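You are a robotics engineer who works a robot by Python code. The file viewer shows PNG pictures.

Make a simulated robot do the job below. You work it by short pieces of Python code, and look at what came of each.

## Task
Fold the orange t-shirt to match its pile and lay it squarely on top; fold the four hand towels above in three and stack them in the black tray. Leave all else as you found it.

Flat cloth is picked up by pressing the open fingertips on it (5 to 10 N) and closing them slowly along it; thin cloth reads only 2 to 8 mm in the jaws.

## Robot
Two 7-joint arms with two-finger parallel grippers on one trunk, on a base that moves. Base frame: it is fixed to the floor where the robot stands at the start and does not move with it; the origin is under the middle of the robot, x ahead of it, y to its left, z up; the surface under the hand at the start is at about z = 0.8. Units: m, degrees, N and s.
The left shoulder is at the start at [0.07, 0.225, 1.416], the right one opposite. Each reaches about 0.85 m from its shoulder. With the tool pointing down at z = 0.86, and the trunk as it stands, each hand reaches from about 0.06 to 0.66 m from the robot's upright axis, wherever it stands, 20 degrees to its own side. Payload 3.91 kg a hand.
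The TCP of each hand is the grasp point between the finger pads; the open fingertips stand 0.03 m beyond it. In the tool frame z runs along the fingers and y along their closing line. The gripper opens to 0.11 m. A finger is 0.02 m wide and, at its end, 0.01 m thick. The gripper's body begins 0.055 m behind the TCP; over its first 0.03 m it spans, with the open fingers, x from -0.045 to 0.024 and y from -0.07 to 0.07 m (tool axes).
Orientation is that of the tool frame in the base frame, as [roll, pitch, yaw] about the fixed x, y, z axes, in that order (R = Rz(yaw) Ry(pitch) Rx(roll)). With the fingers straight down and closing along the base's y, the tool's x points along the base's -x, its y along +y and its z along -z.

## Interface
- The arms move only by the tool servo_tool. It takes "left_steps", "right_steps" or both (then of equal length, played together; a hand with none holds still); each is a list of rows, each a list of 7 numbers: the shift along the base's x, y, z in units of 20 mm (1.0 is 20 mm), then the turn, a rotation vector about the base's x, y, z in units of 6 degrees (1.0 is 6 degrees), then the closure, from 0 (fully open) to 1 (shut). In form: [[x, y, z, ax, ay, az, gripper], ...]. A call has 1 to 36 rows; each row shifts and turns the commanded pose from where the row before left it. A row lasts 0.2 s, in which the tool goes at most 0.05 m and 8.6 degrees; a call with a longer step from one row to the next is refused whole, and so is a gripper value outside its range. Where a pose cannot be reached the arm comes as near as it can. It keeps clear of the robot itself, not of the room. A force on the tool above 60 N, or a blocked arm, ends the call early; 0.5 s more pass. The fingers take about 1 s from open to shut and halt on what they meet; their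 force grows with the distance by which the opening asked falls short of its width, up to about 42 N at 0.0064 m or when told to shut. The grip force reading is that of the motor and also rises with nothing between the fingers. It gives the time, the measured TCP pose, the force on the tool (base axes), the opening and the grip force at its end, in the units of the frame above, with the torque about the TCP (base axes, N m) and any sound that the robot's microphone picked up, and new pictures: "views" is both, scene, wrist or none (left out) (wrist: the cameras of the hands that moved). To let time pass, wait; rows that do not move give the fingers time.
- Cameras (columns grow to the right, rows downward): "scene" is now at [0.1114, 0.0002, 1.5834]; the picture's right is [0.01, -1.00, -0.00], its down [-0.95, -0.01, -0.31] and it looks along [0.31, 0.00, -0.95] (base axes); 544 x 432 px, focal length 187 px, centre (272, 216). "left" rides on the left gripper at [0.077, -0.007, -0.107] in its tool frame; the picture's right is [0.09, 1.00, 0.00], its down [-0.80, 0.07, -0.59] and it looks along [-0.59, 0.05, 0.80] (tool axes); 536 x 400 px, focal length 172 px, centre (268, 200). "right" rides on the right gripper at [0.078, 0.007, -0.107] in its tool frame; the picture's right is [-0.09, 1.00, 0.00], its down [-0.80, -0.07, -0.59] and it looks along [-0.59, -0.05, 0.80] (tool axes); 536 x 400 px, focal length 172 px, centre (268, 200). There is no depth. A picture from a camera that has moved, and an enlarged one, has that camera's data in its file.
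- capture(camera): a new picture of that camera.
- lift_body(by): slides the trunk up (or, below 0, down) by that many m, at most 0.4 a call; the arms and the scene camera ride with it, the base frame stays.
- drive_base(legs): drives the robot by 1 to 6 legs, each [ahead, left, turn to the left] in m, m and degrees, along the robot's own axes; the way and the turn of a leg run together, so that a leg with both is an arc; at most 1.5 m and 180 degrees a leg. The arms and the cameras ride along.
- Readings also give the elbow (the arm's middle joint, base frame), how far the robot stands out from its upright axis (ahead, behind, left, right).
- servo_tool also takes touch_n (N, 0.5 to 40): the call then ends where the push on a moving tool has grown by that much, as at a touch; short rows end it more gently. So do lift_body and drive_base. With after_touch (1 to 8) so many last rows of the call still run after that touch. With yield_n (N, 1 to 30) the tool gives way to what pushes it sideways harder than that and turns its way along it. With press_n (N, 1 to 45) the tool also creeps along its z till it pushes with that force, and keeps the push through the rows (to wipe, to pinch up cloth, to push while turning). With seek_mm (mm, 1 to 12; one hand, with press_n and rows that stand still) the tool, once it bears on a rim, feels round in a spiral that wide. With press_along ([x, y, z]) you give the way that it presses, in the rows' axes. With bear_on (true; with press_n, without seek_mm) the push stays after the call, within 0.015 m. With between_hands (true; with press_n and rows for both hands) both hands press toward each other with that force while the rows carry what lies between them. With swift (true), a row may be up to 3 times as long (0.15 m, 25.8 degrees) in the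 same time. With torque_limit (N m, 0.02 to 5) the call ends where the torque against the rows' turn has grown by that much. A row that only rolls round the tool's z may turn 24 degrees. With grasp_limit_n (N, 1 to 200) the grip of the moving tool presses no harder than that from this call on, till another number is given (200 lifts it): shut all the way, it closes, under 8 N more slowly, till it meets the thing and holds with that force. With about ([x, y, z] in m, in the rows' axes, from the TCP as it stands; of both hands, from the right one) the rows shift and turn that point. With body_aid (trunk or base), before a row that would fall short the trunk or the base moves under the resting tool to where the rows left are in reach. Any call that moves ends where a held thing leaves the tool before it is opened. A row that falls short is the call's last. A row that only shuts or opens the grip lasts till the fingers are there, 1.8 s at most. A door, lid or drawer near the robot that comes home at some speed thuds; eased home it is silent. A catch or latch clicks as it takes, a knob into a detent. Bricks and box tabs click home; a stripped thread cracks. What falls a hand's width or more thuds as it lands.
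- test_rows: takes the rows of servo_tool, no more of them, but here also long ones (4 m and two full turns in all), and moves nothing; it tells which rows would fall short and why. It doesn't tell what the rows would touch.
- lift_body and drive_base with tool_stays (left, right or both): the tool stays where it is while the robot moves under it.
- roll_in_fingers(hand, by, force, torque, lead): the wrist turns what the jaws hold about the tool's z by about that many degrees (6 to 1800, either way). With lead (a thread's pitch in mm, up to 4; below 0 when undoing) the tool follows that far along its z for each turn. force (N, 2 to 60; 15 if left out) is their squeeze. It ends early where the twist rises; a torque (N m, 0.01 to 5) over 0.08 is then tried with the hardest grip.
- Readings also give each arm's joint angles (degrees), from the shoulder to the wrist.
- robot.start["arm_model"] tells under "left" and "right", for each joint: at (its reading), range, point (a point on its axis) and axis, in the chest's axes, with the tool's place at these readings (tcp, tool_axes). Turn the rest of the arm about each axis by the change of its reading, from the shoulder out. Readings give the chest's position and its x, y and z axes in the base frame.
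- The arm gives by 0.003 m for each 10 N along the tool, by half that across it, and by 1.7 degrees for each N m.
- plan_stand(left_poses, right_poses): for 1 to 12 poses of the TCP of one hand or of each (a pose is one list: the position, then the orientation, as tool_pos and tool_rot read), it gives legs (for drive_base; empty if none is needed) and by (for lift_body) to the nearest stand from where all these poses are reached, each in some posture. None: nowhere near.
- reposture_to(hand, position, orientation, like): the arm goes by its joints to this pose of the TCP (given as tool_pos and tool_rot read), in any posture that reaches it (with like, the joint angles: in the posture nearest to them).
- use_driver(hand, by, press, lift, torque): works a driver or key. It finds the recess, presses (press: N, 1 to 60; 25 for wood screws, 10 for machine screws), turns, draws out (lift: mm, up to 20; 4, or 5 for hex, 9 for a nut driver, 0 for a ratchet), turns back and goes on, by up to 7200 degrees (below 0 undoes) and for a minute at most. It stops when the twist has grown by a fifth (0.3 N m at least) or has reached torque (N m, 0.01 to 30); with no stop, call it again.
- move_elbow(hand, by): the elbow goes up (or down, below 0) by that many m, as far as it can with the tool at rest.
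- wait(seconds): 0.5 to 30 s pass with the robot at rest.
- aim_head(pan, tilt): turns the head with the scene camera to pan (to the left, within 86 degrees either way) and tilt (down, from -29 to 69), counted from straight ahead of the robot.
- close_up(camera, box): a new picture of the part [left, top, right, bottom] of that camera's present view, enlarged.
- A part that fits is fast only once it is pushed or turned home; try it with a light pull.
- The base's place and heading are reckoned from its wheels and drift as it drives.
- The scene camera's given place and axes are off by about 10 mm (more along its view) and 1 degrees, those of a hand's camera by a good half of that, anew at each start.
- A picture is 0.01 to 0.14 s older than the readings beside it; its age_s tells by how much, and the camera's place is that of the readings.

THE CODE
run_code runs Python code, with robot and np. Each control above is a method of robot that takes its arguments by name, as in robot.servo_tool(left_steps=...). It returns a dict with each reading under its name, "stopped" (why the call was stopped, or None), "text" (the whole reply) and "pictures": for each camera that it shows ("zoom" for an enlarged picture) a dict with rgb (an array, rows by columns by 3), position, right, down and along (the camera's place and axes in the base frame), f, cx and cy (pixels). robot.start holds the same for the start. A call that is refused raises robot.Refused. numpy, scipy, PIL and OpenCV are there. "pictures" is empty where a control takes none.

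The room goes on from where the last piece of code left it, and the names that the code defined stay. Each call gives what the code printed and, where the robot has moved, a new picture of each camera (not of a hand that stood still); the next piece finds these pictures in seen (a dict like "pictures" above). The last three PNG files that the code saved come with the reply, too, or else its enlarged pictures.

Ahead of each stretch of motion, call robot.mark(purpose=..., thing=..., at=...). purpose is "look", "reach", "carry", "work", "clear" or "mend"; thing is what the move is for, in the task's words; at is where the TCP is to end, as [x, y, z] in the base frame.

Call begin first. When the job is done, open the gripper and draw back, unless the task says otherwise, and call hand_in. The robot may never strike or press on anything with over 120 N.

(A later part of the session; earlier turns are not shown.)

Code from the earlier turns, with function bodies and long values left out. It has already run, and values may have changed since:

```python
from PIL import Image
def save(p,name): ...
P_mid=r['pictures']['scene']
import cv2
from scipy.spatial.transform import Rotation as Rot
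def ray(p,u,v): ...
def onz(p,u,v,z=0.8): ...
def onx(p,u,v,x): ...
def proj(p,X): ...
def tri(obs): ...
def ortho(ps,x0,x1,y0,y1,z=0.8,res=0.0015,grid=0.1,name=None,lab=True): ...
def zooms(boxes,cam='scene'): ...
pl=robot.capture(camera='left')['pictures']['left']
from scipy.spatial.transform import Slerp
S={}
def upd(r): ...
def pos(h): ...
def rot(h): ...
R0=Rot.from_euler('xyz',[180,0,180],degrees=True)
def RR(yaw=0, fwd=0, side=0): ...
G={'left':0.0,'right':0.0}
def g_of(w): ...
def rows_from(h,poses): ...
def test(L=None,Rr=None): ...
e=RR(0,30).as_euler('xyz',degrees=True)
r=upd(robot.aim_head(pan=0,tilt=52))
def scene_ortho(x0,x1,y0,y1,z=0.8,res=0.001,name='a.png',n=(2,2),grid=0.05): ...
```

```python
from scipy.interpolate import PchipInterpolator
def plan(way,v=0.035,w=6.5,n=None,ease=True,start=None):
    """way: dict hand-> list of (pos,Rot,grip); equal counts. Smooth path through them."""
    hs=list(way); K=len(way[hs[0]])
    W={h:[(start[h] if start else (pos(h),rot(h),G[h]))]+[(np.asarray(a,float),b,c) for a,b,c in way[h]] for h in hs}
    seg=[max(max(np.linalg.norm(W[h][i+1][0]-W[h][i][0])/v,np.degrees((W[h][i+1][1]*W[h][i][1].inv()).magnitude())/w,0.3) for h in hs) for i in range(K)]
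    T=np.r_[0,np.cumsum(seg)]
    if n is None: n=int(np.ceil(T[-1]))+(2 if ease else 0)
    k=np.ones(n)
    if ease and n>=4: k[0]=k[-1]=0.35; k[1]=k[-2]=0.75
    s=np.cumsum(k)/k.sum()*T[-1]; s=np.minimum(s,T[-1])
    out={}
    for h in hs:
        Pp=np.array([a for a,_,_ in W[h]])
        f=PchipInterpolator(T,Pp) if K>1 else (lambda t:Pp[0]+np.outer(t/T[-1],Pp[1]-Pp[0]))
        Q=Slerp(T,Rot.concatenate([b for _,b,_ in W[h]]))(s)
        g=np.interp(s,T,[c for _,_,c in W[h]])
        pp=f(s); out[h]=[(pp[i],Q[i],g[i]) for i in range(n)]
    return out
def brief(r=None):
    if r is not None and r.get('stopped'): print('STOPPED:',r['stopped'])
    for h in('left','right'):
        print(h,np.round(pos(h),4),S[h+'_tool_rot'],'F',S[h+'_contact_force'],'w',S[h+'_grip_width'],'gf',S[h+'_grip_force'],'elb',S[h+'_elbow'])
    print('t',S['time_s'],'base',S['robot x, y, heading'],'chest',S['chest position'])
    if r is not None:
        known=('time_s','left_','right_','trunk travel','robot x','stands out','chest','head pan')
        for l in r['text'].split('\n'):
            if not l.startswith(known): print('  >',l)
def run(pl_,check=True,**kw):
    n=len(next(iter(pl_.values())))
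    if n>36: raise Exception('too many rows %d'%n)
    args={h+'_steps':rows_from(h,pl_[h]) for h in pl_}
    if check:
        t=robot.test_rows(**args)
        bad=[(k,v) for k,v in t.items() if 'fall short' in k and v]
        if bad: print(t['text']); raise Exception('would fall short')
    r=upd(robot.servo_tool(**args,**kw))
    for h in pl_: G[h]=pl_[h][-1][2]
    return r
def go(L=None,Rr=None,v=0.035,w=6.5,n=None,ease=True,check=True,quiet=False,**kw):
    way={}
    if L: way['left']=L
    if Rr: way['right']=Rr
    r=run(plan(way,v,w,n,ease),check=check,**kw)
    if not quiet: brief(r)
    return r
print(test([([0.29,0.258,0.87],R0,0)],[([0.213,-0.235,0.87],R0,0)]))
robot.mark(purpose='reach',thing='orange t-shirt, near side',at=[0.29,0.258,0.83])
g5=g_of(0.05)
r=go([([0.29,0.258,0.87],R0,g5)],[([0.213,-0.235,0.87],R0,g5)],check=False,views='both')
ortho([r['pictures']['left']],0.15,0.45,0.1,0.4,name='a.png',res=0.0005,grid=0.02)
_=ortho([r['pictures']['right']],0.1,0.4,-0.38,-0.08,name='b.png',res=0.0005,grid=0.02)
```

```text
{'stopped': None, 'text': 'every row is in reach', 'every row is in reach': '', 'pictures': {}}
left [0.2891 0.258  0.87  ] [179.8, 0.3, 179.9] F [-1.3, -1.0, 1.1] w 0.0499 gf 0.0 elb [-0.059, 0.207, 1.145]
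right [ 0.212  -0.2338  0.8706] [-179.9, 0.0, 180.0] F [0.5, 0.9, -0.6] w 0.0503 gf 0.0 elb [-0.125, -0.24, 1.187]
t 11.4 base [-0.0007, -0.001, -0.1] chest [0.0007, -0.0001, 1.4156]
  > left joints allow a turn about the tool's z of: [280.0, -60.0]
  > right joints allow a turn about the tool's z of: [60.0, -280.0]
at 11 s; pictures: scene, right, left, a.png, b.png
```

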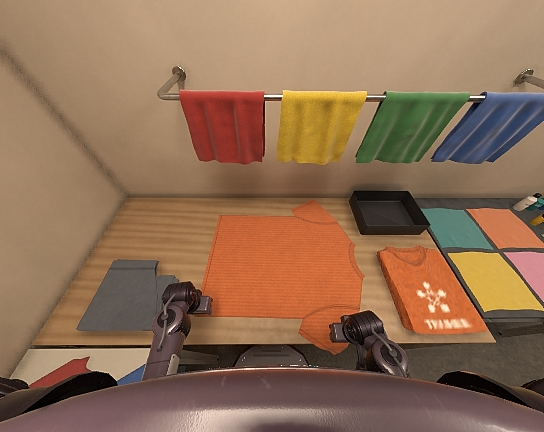

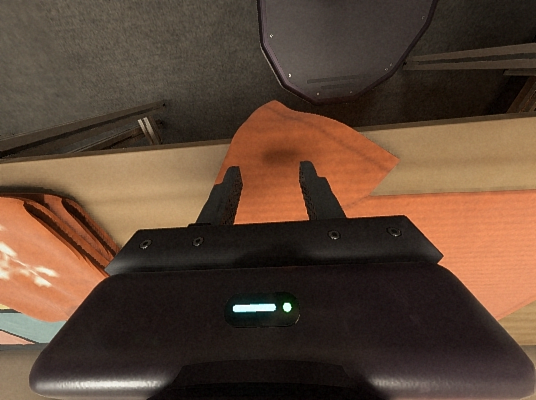

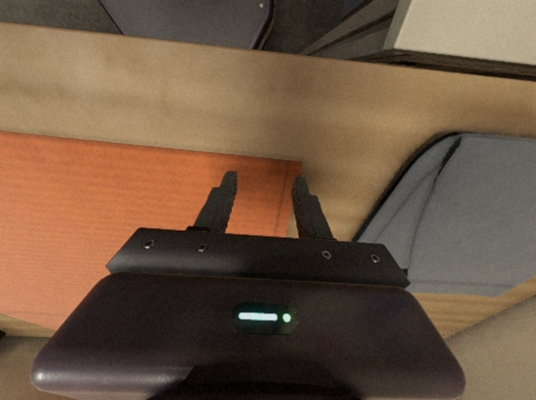

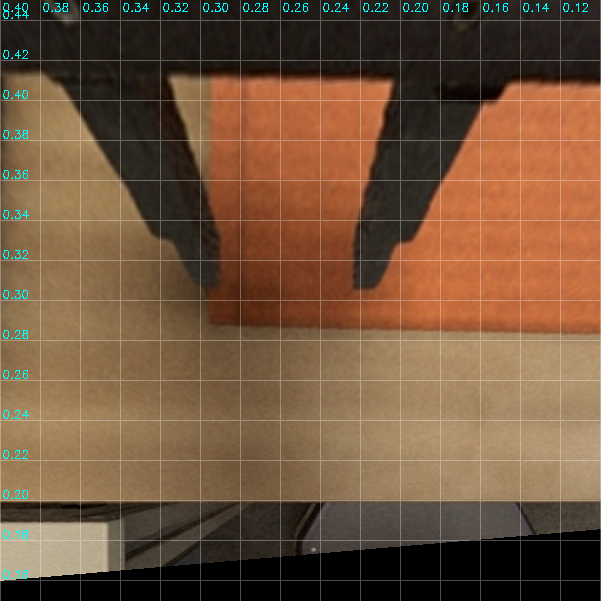

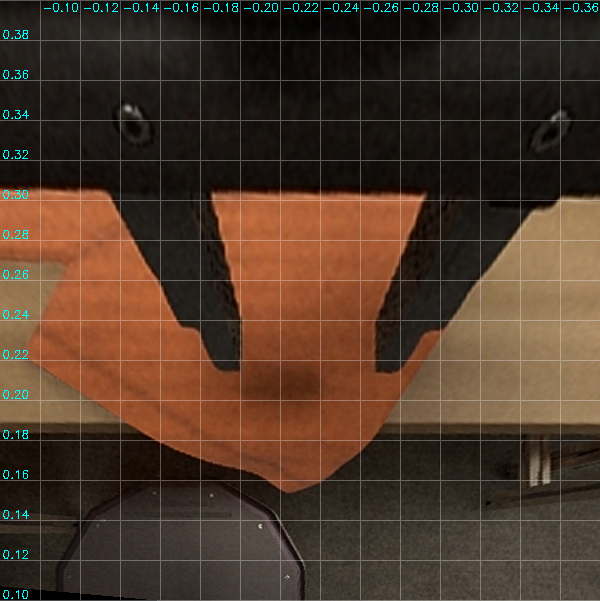

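```python
ps1,raw1=scene_ortho(0.1,0.95,-0.85,0.45,name='a.png',res=0.0012,n=(3,2))
print(S['left_joint angles'],S['right_joint angles'])
r=go([([0.293,0.258,0.822],R0,g5)],[([0.215,-0.232,0.822],R0,g5)],v=0.008,ease=False,touch_n=5)
```

```text
[-29.3, -3.9, 7.4, 109.1, -0.6, -79.3, -7.8] [-44.2, 2.7, 2.9, 116.9, -12.8, -72.3, 12.0]
STOPPED: stopped in row 7 (right hand): the force on the tool changed by as much as was asked; the commanded pose now lies on the row's line, as far along as the tool got
left [0.2931 0.2582 0.8329] [-179.8, 0.1, 179.9] F [-0.3, -0.7, 0.1] w 0.0499 gf 0.1 elb [-0.046, 0.207, 1.139]
right [ 0.2149 -0.2324  0.8326] [-179.9, 0.0, 180.0] F [-1.7, 1.8, 3.7] w 0.0503 gf 0.1 elb [-0.11, -0.25, 1.176]
t 13.8 base [-0.0007, -0.001, -0.1] chest [0.001, -0.0001, 1.4155]
  > left joints allow a turn about the tool's z of: [280.0, -30.0]
  > right joints allow a turn about the tool's z of: [50.0, -280.0]
  > stopped in row 7 (right hand): the force on the tool changed by as much as was asked; the commanded pose now lies on the row's line, as far along as the tool got
at 14 s; pictures: scene, right, left, a.png
```

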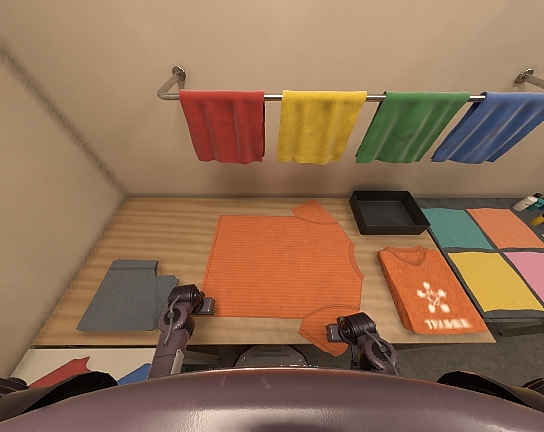

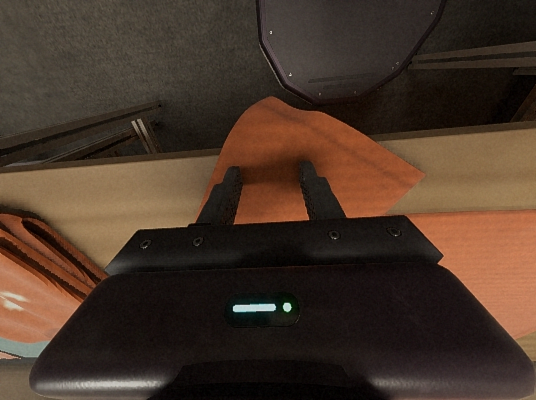

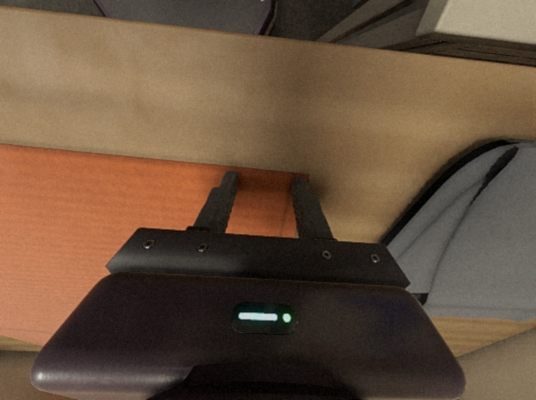

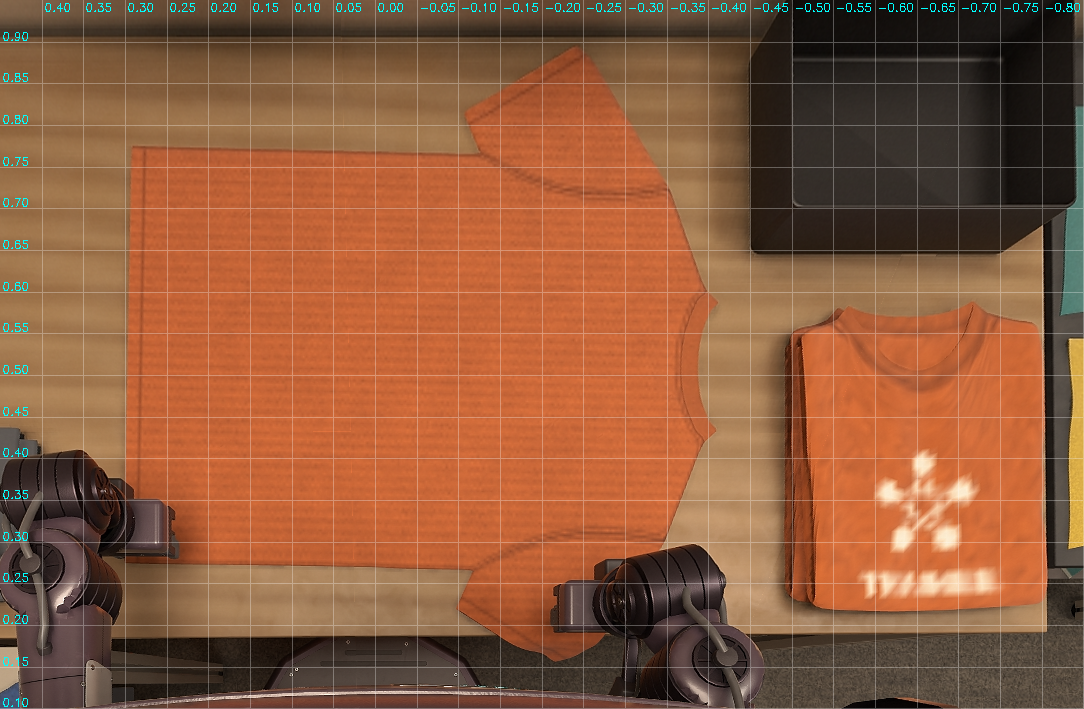

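```python
def pinch(shifts,n=7,press=7,pre=2,post=2,**kw):
    """shifts: hand-> xyz shift spread over the closing rows"""
    args={}
    for h,sh in shifts.items():
        sh=np.asarray(sh,float); g0=G[h]
        rows=[[0,0,0,0,0,0,g0]]*pre+[[*(sh/n/0.02),0,0,0,g0+(1-g0)*(i+1)/n] for i in range(n)]+[[0,0,0,0,0,0,1.0]]*post
        args[h+'_steps']=[[float(min(x,1.0)) if j==6 else float(x) for j,x in enumerate(r_)] for r_ in rows]
    r=upd(robot.servo_tool(**args,press_n=press,**kw))
    for h in shifts: G[h]=1.0
    brief(r); return r
r=pinch({'left':[0,-0.018,0],'right':[0,0,0]},pre=3)
```

```text
left [0.2934 0.2406 0.8321] [179.9, 0.0, -179.9] F [-2.6, 1.6, 7.5] w 0.0034 gf 41.7 elb [-0.047, 0.215, 1.139]
right [ 0.2154 -0.2325  0.8322] [179.7, 0.4, -179.8] F [0.0, 3.5, 6.8] w 0.0044 gf 13.2 elb [-0.11, -0.248, 1.176]
t 17.6 base [-0.0007, -0.001, -0.1] chest [-0.0, -0.0001, 1.4157]
  > left joints allow a turn about the tool's z of: [280.0, -40.0]
  > right joints allow a turn about the tool's z of: [50.0, -280.0]
at 18 s; pictures: scene, right, left
```

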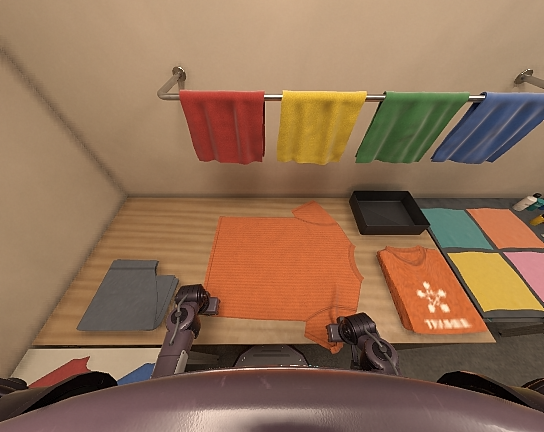

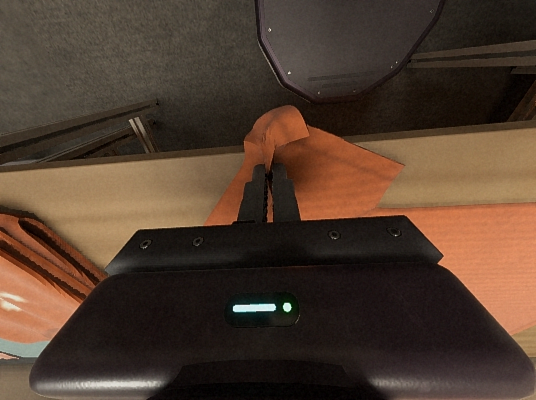

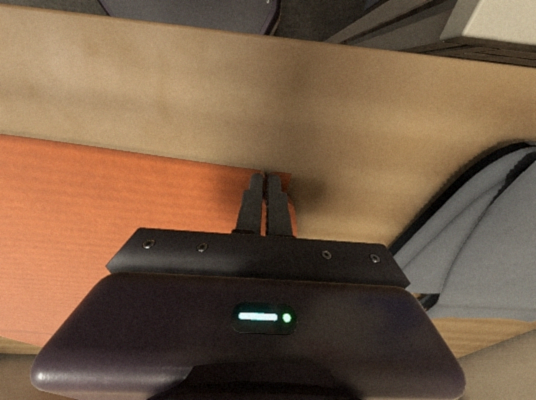

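```python
ps2,raw2=scene_ortho(0.1,0.95,-0.55,0.45,name='a.png',res=0.001,n=(2,2))
save(robot.close_up(camera='left',box=[200,130,340,240])['pictures']['zoom'],'b.png')
save(robot.close_up(camera='right',box=[190,90,370,230])['pictures']['zoom'],'c.png')
```

```text
at 18 s; pictures: a.png, b.png, c.png
```

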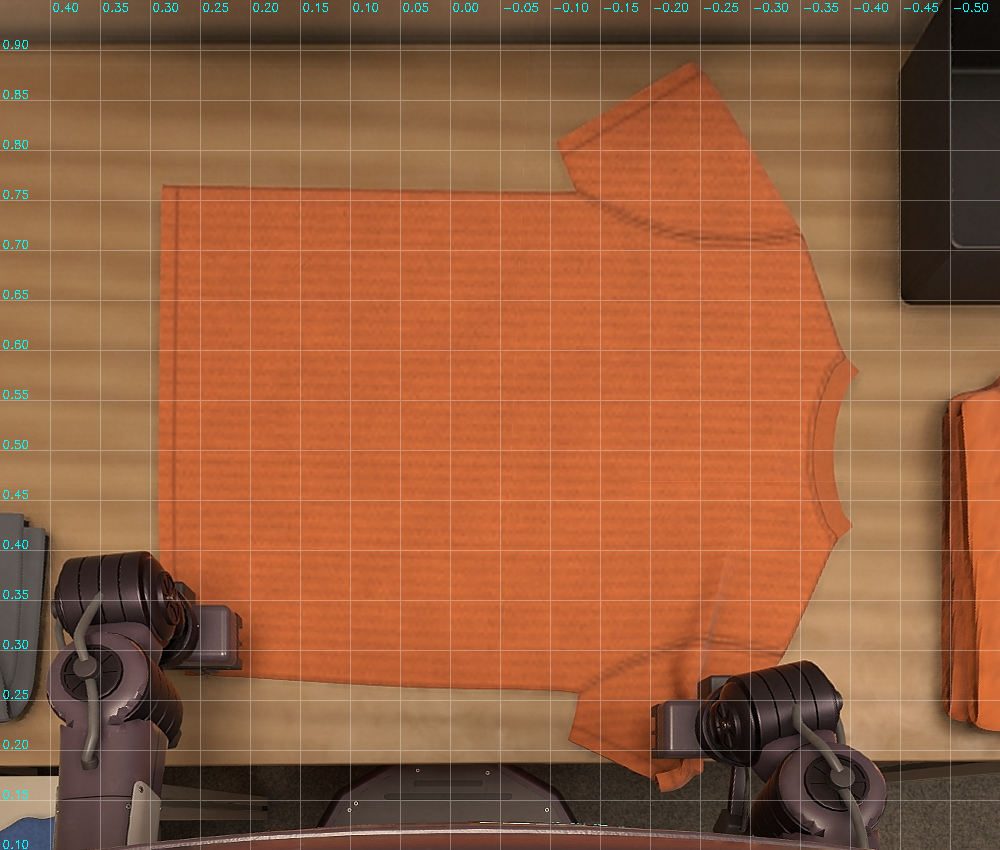

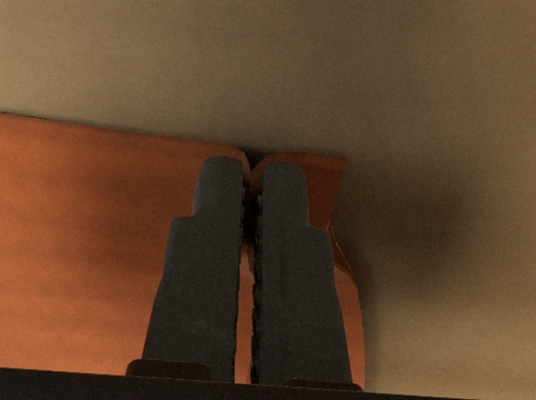

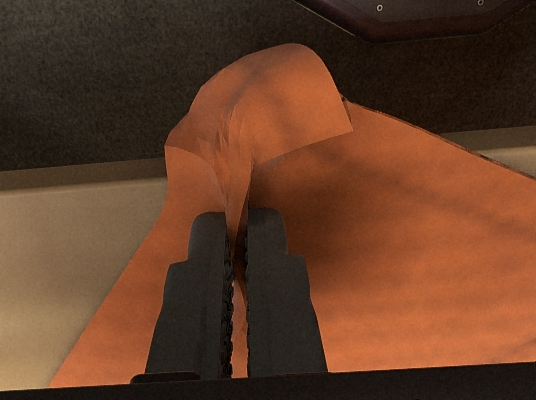

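```python
def ease_s(n):
    k=np.ones(n); k[0]=k[-1]=0.35; k[1]=k[-2]=0.75
    return np.cumsum(k)/k.sum()
def arc(h,end,height,n,Rend=None,g=1.0):
    p0=pos(h); end=np.asarray(end,float); s=ease_s(n); th=s*np.pi
    Q=Slerp([0,1],Rot.concatenate([rot(h),Rend if Rend is not None else rot(h)]))(np.clip(s,0,1))
    u=0.75*(1-np.cos(th))/2+0.25*s
    return [(p0+(end-p0)*u[i]+[0,0,height*np.sin(th[i])],Q[i],g) for i in range(n)]
robot.mark(purpose='work',thing='orange t-shirt, fold near side in',at=[0.48,0.238,0.85])
Re=RR(0,-20)
r=run({'left':arc('left',[0.485,0.240,0.852],0.065,22,Re),'right':arc('right',[0.540,-0.237,0.855],0.115,22,Re)}); brief(r)
ps3,raw3=scene_ortho(0.1,0.95,-0.55,0.45,name='a.png',res=0.001,n=(2,2))
```

```text
right hand would fall short: row 20, 21, 22 (row 20: joint 3 at its end (1 is at the shoulder); short by 0.011 m and 1.0 degrees; another posture of the arm reaches the last pose; with body_aid the robot looks for a place from which the rows are in reach)
Traceback (most recent call last):
  File "code17", line 12, in <module>
    r=run({'left':arc('left',[0.485,0.240,0.852],0.065,22,Re),'right':arc('right',[0.540,-0.237,0.855],0.115,22,Re)}); brief(r)
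  File "code13", line 37, in run
    if bad: print(t['text']); raise Exception('would fall short')
                              ^^^^^^^^^^^^^^^^^^^^^^^^^^^^^^^^^^^
Exception: would fall short
at 18 s; pictures: scene
```

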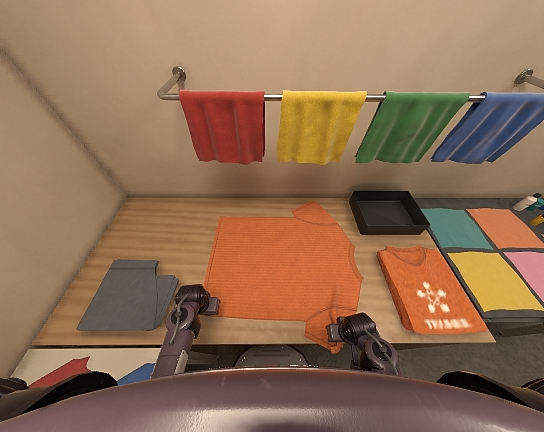

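```python
for t in (-15,-10,-5,0):
    Re=RR(0,t)
    print(t,test(arc('left',[0.485,0.240,0.852],0.065,22,RR(0,-20)),arc('right',[0.540,-0.237,0.855],0.115,22,Re))['text'])
print(S['left_joint angles'],S['right_joint angles'])
AM=robot.start['arm_model']
def fk(h,q):
    m=AM[h]; R=np.eye(3); t=np.zeros(3); pts=[]
    for i in range(7):
        a=np.array(m['axis'][i]);a=a/np.linalg.norm(a); p=np.array(m['point'][i])
        pts.append(R@p+t)
        Ri=Rot.from_rotvec(a*np.radians(q[i]-m['at'][i])).as_matrix()
        t=R@(p-Ri@p)+t; R=R@Ri
    return R@np.array(m['tcp'])+t, R@np.array(m['tool_axes']).T, np.array(pts)
for h in('left','right'):
    p,R,pts=fk(h,S[h+'_joint angles']); C=np.array(S['chest axes']).T
    print(C@p+S['chest position'],pos(h)); print(np.round(pts@C.T+S['chest position'],3))
```

```text
-15 right hand would fall short: row 21, 22 (row 21: joint 3 at its end (1 is at the shoulder); short by 0.005 m and 0.0 degrees; another posture of the arm reaches the last pose; with body_aid the robot looks for a place from which the rows are in reach)
-10 every row is in reach
-5 every row is in reach
0 every row is in reach
[-26.7, -2.2, 3.4, 101.1, 2.0, -74.3, -5.8] [-40.8, 4.4, 1.1, 108.8, -11.1, -67.1, 12.1]
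[0.29089936 0.2409651  0.83331945] [0.2934 0.2406 0.8321]
[[ 0.066  0.155  1.416]
 [ 0.066  0.225  1.416]
 [ 0.026  0.222  1.336]
 [-0.05   0.215  1.139]
 [ 0.218  0.233  1.043]
 [ 0.29   0.241  1.023]
 [ 0.29   0.241  0.968]]
[ 0.21344634 -0.23210588  0.83347528] [ 0.2154 -0.2325  0.8322]
[[ 0.066 -0.155  1.416]
 [ 0.066 -0.225  1.416]
 [ 0.007 -0.232  1.348]
 [-0.114 -0.248  1.176]
 [ 0.143 -0.248  1.052]
 [ 0.211 -0.233  1.023]
 [ 0.212 -0.233  0.968]]
at 18 s; pictures: scene
```

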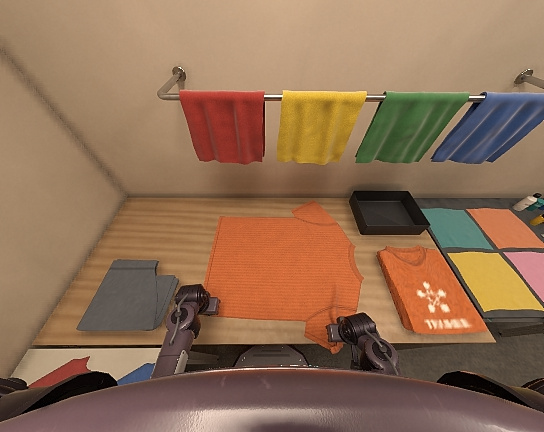

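```python
r=run({'left':arc('left',[0.485,0.240,0.852],0.065,22,RR(0,-15)),'right':arc('right',[0.540,-0.237,0.855],0.115,22,RR(0,-5))}); brief(r)
ps3,raw3=scene_ortho(0.1,0.95,-0.55,0.45,name='a.png',res=0.001,n=(2,2))
```

```text
left [0.4839 0.2396 0.8489] [-179.5, -15.1, 180.0] F [-0.5, -1.7, 0.0] w 0.0032 gf 41.9 elb [0.196, 0.245, 1.144]
right [ 0.54   -0.2374  0.8522] [-179.8, -5.6, 179.5] F [-0.9, 3.6, 0.2] w 0.0044 gf 12.3 elb [0.319, -0.291, 1.262]
t 26.8 base [-0.0007, -0.001, -0.1] chest [0.0064, 0.0, 1.4156]
  > left joints allow a turn about the tool's z of: [260.0, -260.0]
  > right joints allow a turn about the tool's z of: [310.0, -310.0]
at 27 s; pictures: scene, right, left, a.png
```

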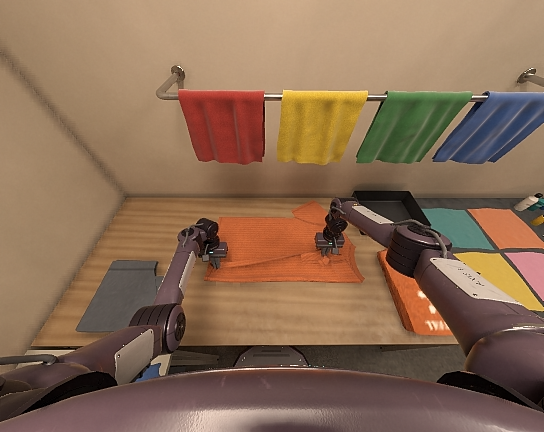

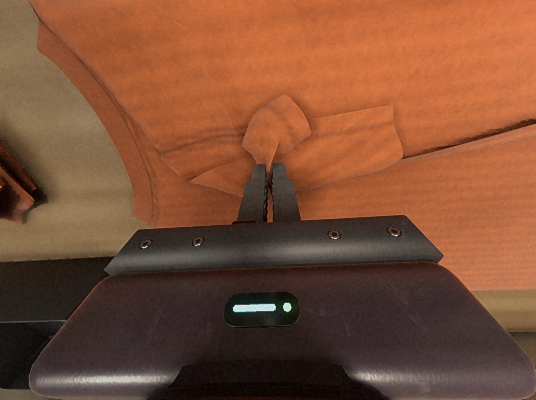

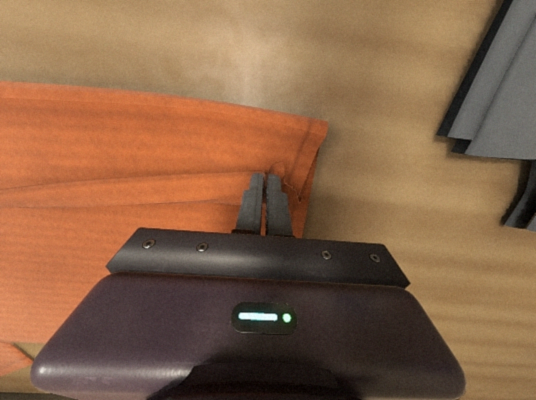

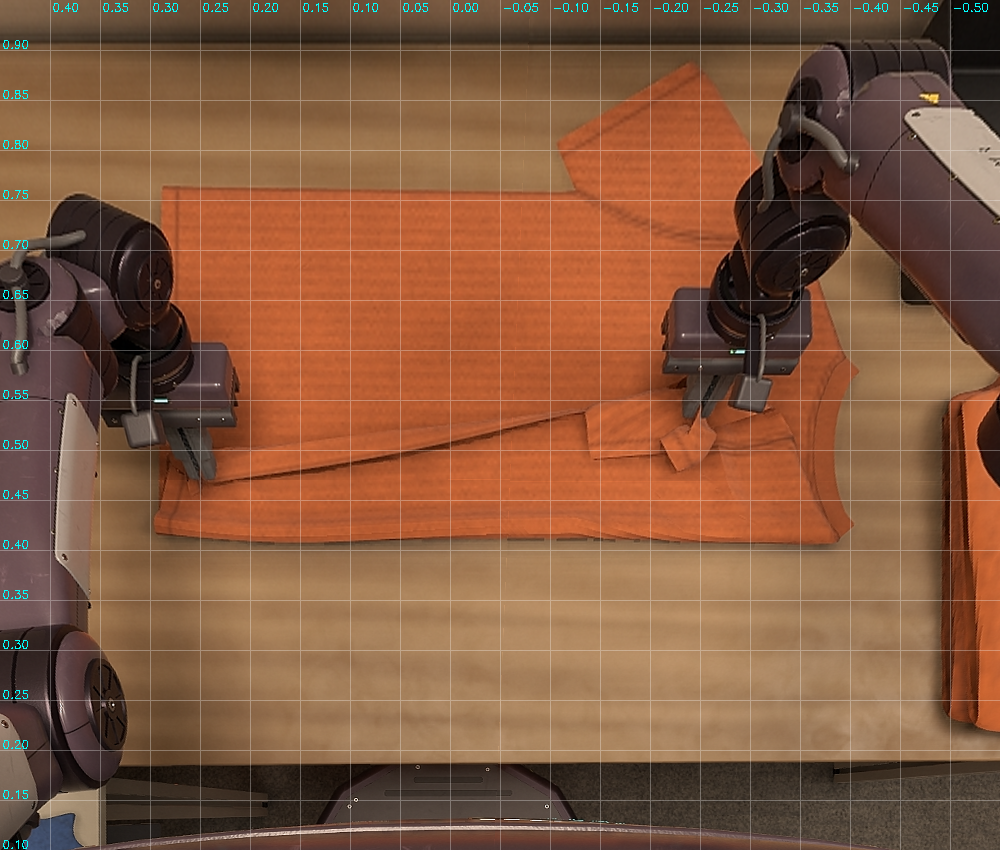

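```python
print(S['left_joint angles'],S['right_joint angles'])
robot.mark(purpose='mend',thing='orange t-shirt, near fold line',at=[0.42,0.24,0.85])
Lw=[([0.42,0.24,0.895],RR(0,-10),1),([0.335,0.24,0.885],RR(0,-5),1)]
Rw=[([0.43,-0.236,0.945],RR(0,-5),1),([0.305,-0.234,0.935],RR(0,-5),1)]
p1=plan({'left':Lw,'right':Rw},v=0.025)
Lw2=[([0.385,0.24,0.880],RR(0,-15),1),([0.418,0.24,0.848],RR(0,-22),1)]
Rw2=[([0.40,-0.236,0.915],RR(0,-12),1),([0.458,-0.237,0.852],RR(0,-20),1)]
p2=plan({'left':Lw2,'right':Rw2},v=0.02,start={h:p1[h][-1] for h in p1})
pp={h:p1[h]+p2[h] for h in p1}; print(len(pp['left']))
r=run(pp); brief(r)
print(S['left_joint angles'],S['right_joint angles'])
ps3,raw3=scene_ortho(0.25,0.95,-0.55,0.45,name='a.png',res=0.001,n=(2,2))
```

```text
[21.1, 3.4, 5.5, 53.9, -35.0, -90.0, 28.5] [58.1, 16.5, -87.0, 29.4, -65.3, -8.3, 100.8]
25
left [0.4179 0.2406 0.8483] [-180.0, -22.0, 179.8] F [-1.0, -0.7, 2.2] w 0.0032 gf 41.8 elb [0.295, 0.34, 1.253]
right [ 0.4565 -0.2358  0.8527] [-179.7, -19.7, -179.9] F [0.1, 3.0, -0.8] w 0.0044 gf 12.0 elb [0.314, -0.31, 1.262]
t 34.6 base [-0.0007, -0.001, -0.1] chest [0.0068, 0.0004, 1.4153]
  > left joints allow a turn about the tool's z of: [310.0, -70.0]
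  > right joints allow a turn about the tool's z of: [70.0, -310.0]
[54.2, 26.3, -89.9, 49.4, -77.2, -5.6, 112.3] [58.2, 20.3, -94.8, 39.5, -75.3, -0.8, 109.6]
at 35 s; pictures: scene, right, left, a.png
```

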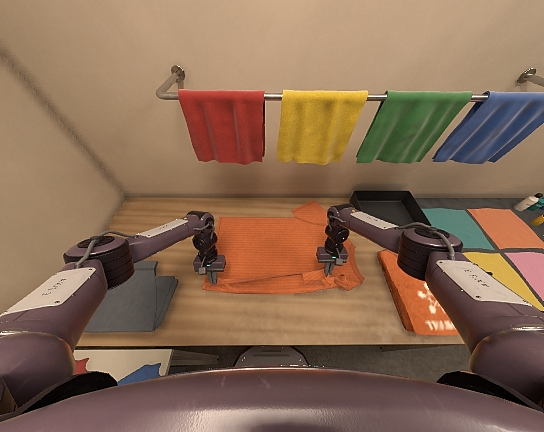

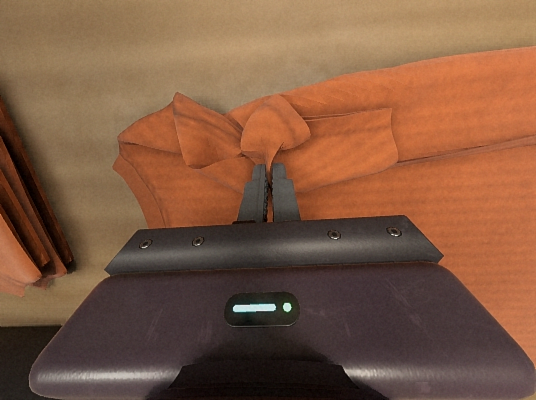

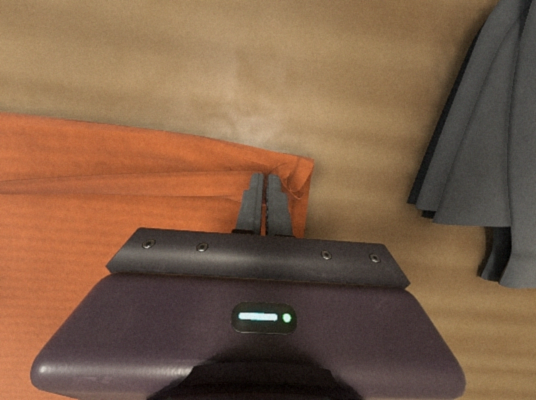

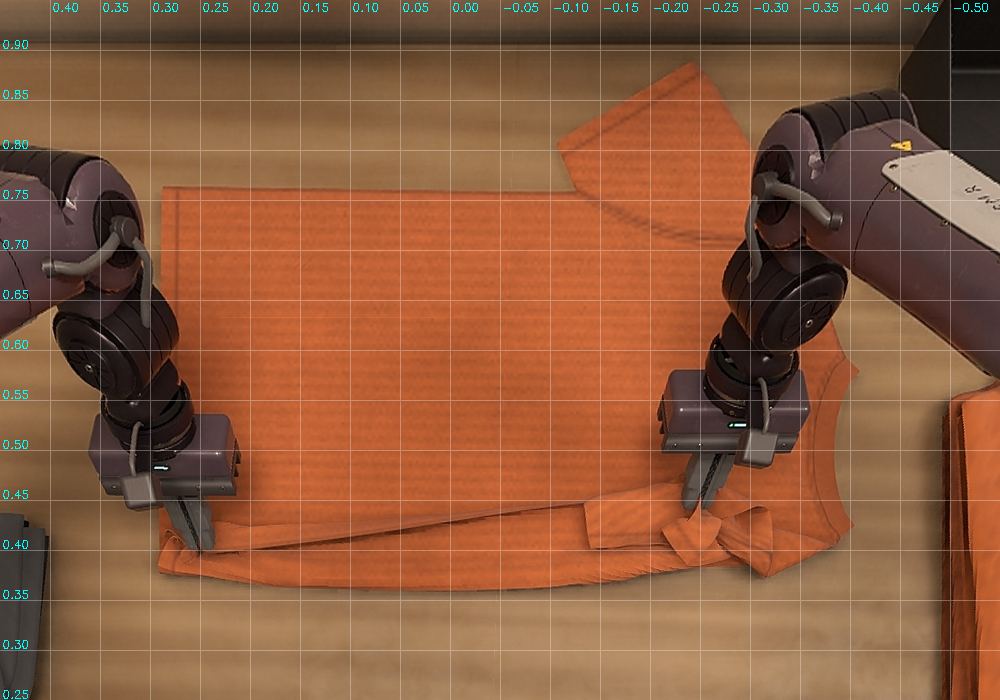

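```python
robot.mark(purpose='mend',thing='orange t-shirt, rumpled shoulder',at=[0.21,-0.232,0.84])
r=run({'left':arc('left',[0.290,0.241,0.842],0.04,16,RR(0,0)),'right':arc('right',[0.208,-0.231,0.842],0.085,16,RR(0,0))}); brief(r)
print(S['left_joint angles'],S['right_joint angles'])
ps3,raw3=scene_ortho(0.1,0.95,-0.55,0.45,name='a.png',res=0.001,n=(2,2))
```

```text
left [0.2889 0.2402 0.8419] [179.8, 0.0, -179.7] F [-0.6, -1.4, 1.1] w 0.0032 gf 41.9 elb [0.181, 0.463, 1.2689]
right [ 0.2086 -0.2316  0.8421] [180.0, 0.1, 180.0] F [0.1, 2.1, -0.2] w 0.0043 gf 12.2 elb [0.167, -0.476, 1.281]
t 38.9 base [-0.0007, -0.001, -0.1] chest [0.0036, -0.0, 1.4154]
  > left joints allow a turn about the tool's z of: [320.0, -60.0]
  > right joints allow a turn about the tool's z of: [60.0, -310.0]
[37.3, 56.2, -91.0, 101.1, -46.0, -34.5, 121.3] [37.2, 60.2, -103.5, 110.4, -34.1, -41.0, 121.3]
at 39 s; pictures: scene, right, left, a.png
```

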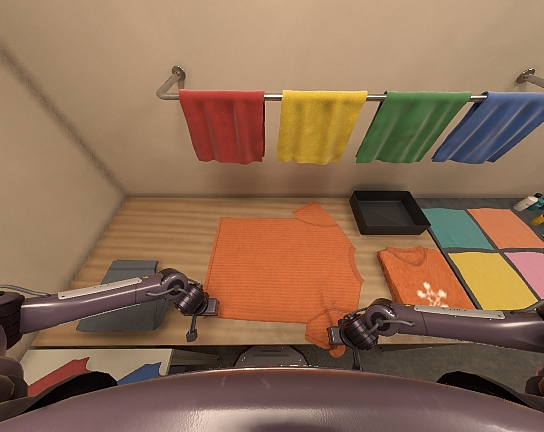

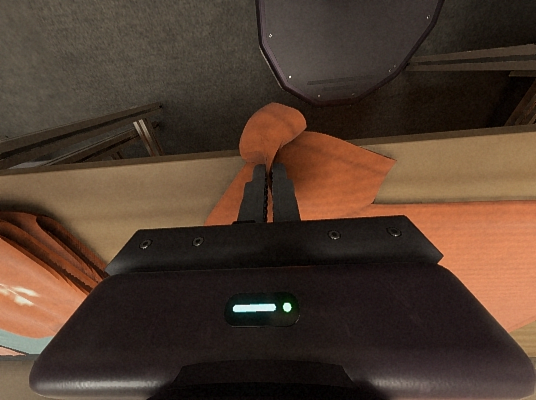

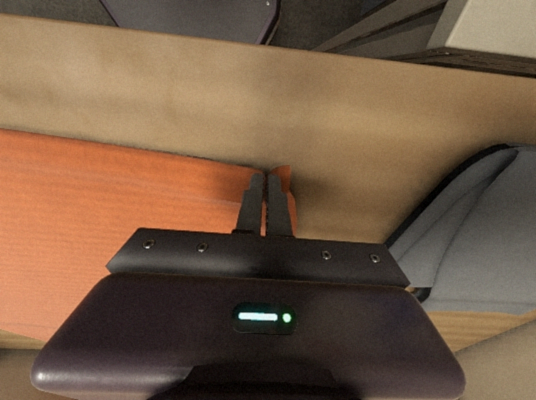

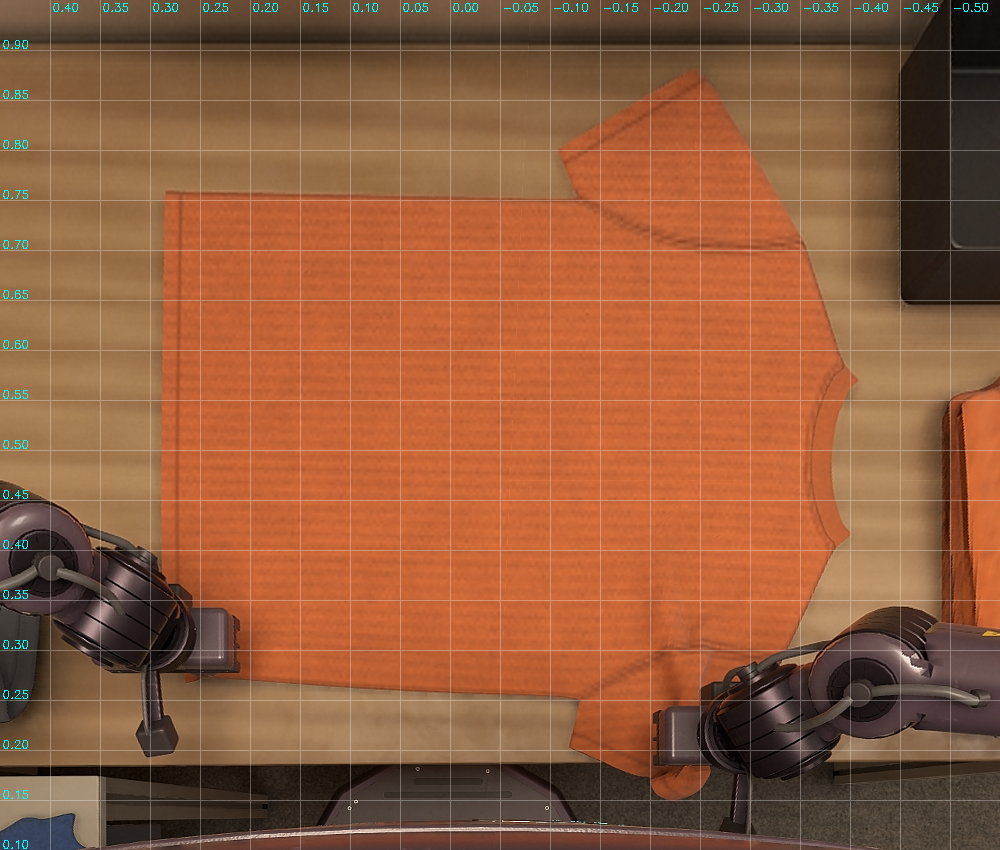

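```python
for dx in (0.0,0.10,0.17):
  for t in (-30,-45,-60,-75):
    Lw=[([0.34-dx,0.24,0.90],RR(0,t*0.4),1),([0.46-dx,0.24,0.85],RR(0,t),1)]
    Rw=[([0.33-dx,-0.235,0.95],RR(0,t*0.4),1),([0.50-dx,-0.235,0.85],RR(0,t),1)]
    p1=plan({'left':Lw,'right':Rw},v=0.03)
    print(dx,t,test(p1['left'],p1['right'])['text'][:600].replace('with body_aid the robot looks for a place from which the rows are in reach',''))
for x in (0.17,0.2,0.225):
    pass
```

```text
0.0 -30 left hand would fall short: row 14 (row 14: joint 3 at its end (1 is at the shoulder); short by 0.008 m and 1.0 degrees; another posture of the arm reaches the last pose; )
right hand would fall short: row 13, 14 (row 13: joint 3 at its end (1 is at the shoulder); short by 0.021 m and 2.0 degrees; another posture of the arm reaches the last pose; )
0.0 -45 left hand would fall short: row 12, 13, 14 (row 12: joint 3 at its end (1 is at the shoulder); short by 0.019 m and 3.0 degrees; no clear posture reaches the last pose from here; it does with the base 0.1 m ahead and 0.0 to the left; it does with the tool turned by [15.0, -21.0, -15.0] degrees about the base axes; )
right hand would fall short: row 12, 13, 14 (row 12: joint 3 at its end (1 is at the shoulder); short by 0.035 m and 4.0 degrees; no clear posture reaches the last pose from here; it does with the base 0.1 m 
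0.0 -60 left hand would fall short: row 10, 11, 12, 13, 14 (row 10: joint 5 at its end (1 is at the shoulder); short by 0.004 m and 1.0 degrees; no clear posture reaches the last pose from here; it does with the base 0.2 m ahead and 0.0 to the left and the trunk moved by -0.15; )
right hand would fall short: row 10, 11, 12, 13, 14 (row 10: joint 3, 5 at its end (1 is at the shoulder); short by 0.005 m and 1.0 degrees; no clear posture reaches the last pose from here; it does with the base 0.2 m ahead and 0.0 to the left and the 
0.0 -75 left hand would fall short: row 10, 11, 12, 13, 14, 15 (row 10: joint 5 at its end (1 is at the shoulder); short by 0.011 m and 4.0 degrees; no clear posture reaches the last pose from here; it does with the base 0.141 m ahead and -0.141 to the left and the trunk moved by -0.15; )
right hand would fall short: row 10, 11, 12, 13, 14, 15 (row 10: joint 3, 5 at its end (1 is at the shoulder); short by 0.013 m and 3.0 degrees; no clear posture reaches the last pose from here; it does with the base 0.141 m ahead and 0.141 to 
0.1 -30 every row is in reach
0.1 -45 right hand would fall short: row 12, 13 (row 12: joint 3 at its end (1 is at the shoulder); short by 0.009 m and 1.0 degrees; another posture of the arm reaches the last pose; )
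0.1 -60 left hand would fall short: row 11, 12, 13 (row 11: joint 3, 5 at its end (1 is at the shoulder); short by 0.007 m and 1.0 degrees; no clear posture reaches the last pose from here; it does with the base 0.1 m ahead and 0.0 to the left and the trunk moved by -0.15; it does with the tool turned by [0.0, -15.0, 0.0] degrees about the base axes; )
right hand would fall short: row 11, 12, 13 (row 11: joint 3, 5 at its end (1 is at the shoulder); short by 0.022 m and 3.0 degrees; no clear posture reaches the last pose from he
0.1 -75 left hand would fall short: row 11, 12, 13, 14 (row 11: joint 3, 5 at its end (1 is at the shoulder); short by 0.013 m and 4.0 degrees; no clear posture reaches the last pose from here; it does with the base 0.0 m ahead and -0.1 to the left and the trunk moved by -0.3; it does with the tool turned by [0.0, -30.0, 0.0] degrees about the base axes; )
right hand would fall short: row 11, 12, 13, 14 (row 11: joint 3, 5 at its end (1 is at the shoulder); short by 0.023 m and 4.0 degrees; no clear posture reaches the last pose
0.17 -30 every row is in reach
0.17 -45 every row is in reach
0.17 -60 left hand would fall short: row 13 (row 13: joint 3, 5 at its end (1 is at the shoulder); short by 0.016 m and 2.0 degrees; the last pose is in reach with the trunk moved by -0.05 m; )
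right hand would fall short: row 12, 13 (row 12: joint 3, 5 at its end (1 is at the shoulder); short by 0.019 m and 2.0 degrees; another posture of the arm reaches the last pose; )
0.17 -75 left hand would fall short: row 12, 13, 14 (row 12: joint 3, 5 at its end (1 is at the shoulder); short by 0.016 m and 3.0 degrees; no clear posture reaches the last pose from here; it does with the base 0.1 m ahead and 0.0 to the left and the trunk moved by -0.15; it does with the tool turned by [5.0, -21.0, -20.0] degrees about the base axes; )
right hand would fall short: row 12, 13, 14 (row 12: joint 3, 5 at its end (1 is at the shoulder); short by 0.03 m and 4.0 degrees; no clear posture reaches the last pose from h
at 39 s; pictures: scene
```

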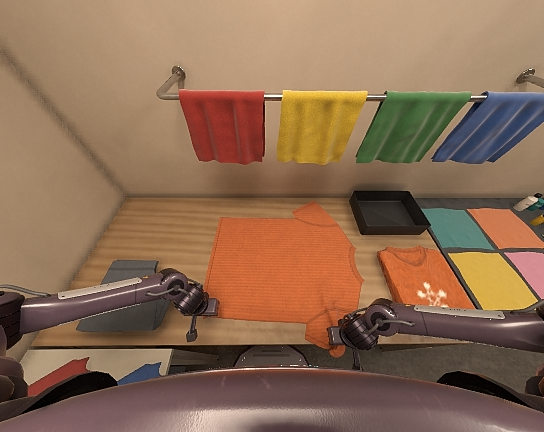

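```python
robot.mark(purpose='work',thing='orange t-shirt, fold near side in',at=[0.416,0.24,0.847])
r=run({'left':arc('left',[0.416,0.241,0.847],0.052,20,RR(0,-22)),'right':arc('right',[0.450,-0.237,0.852],0.105,20,RR(0,-18))}); brief(r)
ps3,raw3=scene_ortho(0.25,0.95,-0.55,0.45,name='a.png',res=0.001,n=(2,2))
```

```text
left [0.4168 0.241  0.8473] [179.8, -22.0, -180.0] F [-1.0, -1.3, 2.2] w 0.0032 gf 42.0 elb [0.298, 0.34, 1.257]
right [ 0.4506 -0.2372  0.8518] [179.7, -18.2, -179.9] F [-0.8, 1.9, 0.8] w 0.0043 gf 11.8 elb [0.311, -0.328, 1.269]
t 44.3 base [-0.0007, -0.001, -0.1] chest [0.0066, 0.0, 1.4161]
  > left joints allow a turn about the tool's z of: [310.0, -70.0]
  > right joints allow a turn about the tool's z of: [70.0, -310.0]
at 44 s; pictures: scene, right, left, a.png
```

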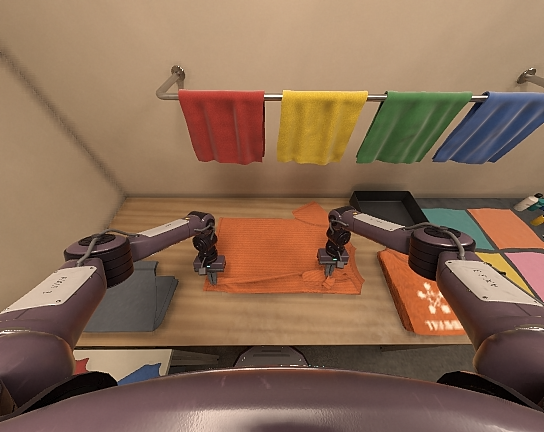

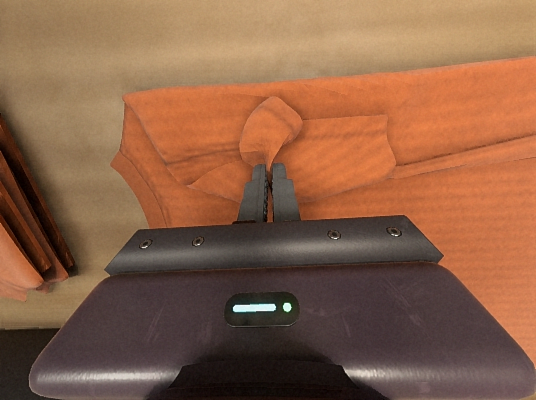

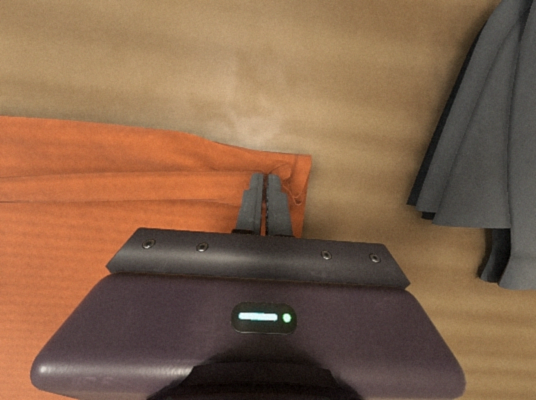

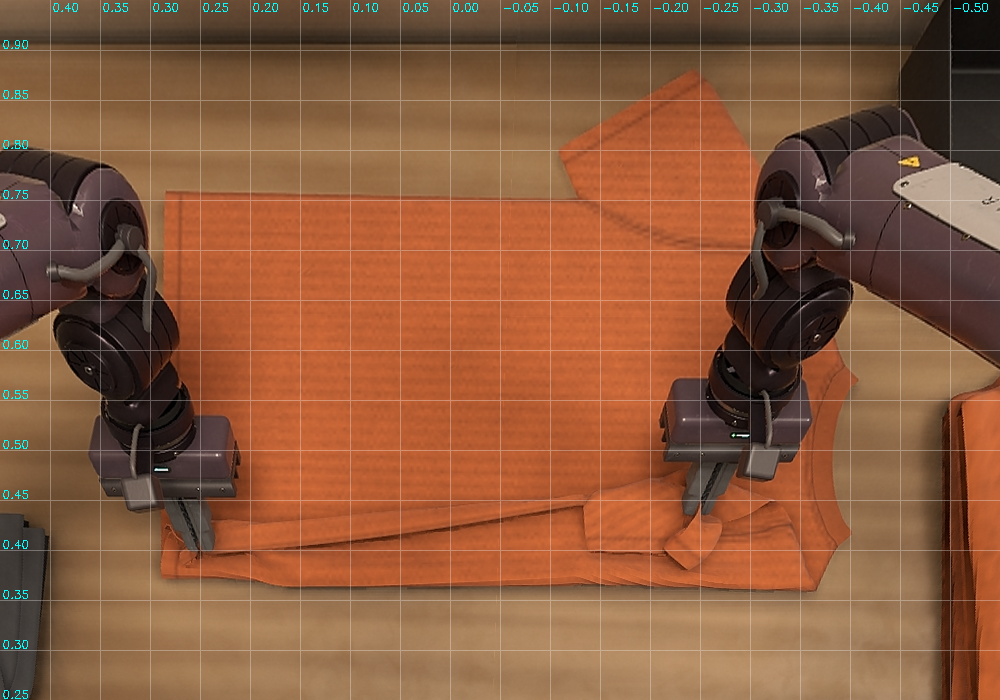

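```python
robot.mark(purpose='clear',thing='orange t-shirt, near flap',at=[0.47,0.25,0.92])
g4=g_of(0.036)
def hold_rows(h,n,shift,g1,Rend=None):
    p0=pos(h);R=rot(h);g0=G[h]
    return [(p0+np.asarray(shift)*(i+1)/n,R,g0+(g1-g0)*(i+1)/n) for i in range(n)]
p1={'left':hold_rows('left',4,[0.004,0.014,0],g5),'right':hold_rows('right',4,[0.004,0,0],g5)}
for h in p1: p1[h].append(p1[h][-1])
p2=plan({'left':[([0.445,0.255,0.885],RR(0,-12),g5),([0.50,0.26,0.925],RR(-45,0),g4)],'right':[([0.475,-0.237,0.895],RR(0,-10),g5),([0.52,-0.25,0.925],RR(45,0),g4)]},start={h:p1[h][-1] for h in p1},w=8)
r=run({h:p1[h]+p2[h] for h in p1}); brief(r)
print(S['left_joint angles'],S['right_joint angles'])
ps3,raw3=scene_ortho(0.25,0.95,-0.55,0.45,name='a.png',res=0.001,n=(2,2))
```

```text
left [0.4999 0.2602 0.9245] [-179.7, -0.1, 135.0] F [0.2, -2.3, -0.9] w 0.0358 gf 0.0 elb [0.287, 0.409, 1.319]
right [ 0.5191 -0.2499  0.9252] [-179.9, 0.4, -134.8] F [-1.4, 1.6, 1.1] w 0.0356 gf 0.0 elb [0.306, -0.391, 1.331]
t 47.8 base [-0.0007, -0.001, -0.1] chest [0.0066, 0.0, 1.4158]
  > left joints allow a turn about the tool's z of: [270.0, -110.0]
  > right joints allow a turn about the tool's z of: [110.0, -270.0]
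[66.5, 41.5, -96.8, 74.3, -63.5, -10.6, 76.3] [71.3, 37.3, -104.2, 70.7, -60.5, -6.0, 78.6]
at 48 s; pictures: scene, right, left, a.png
```

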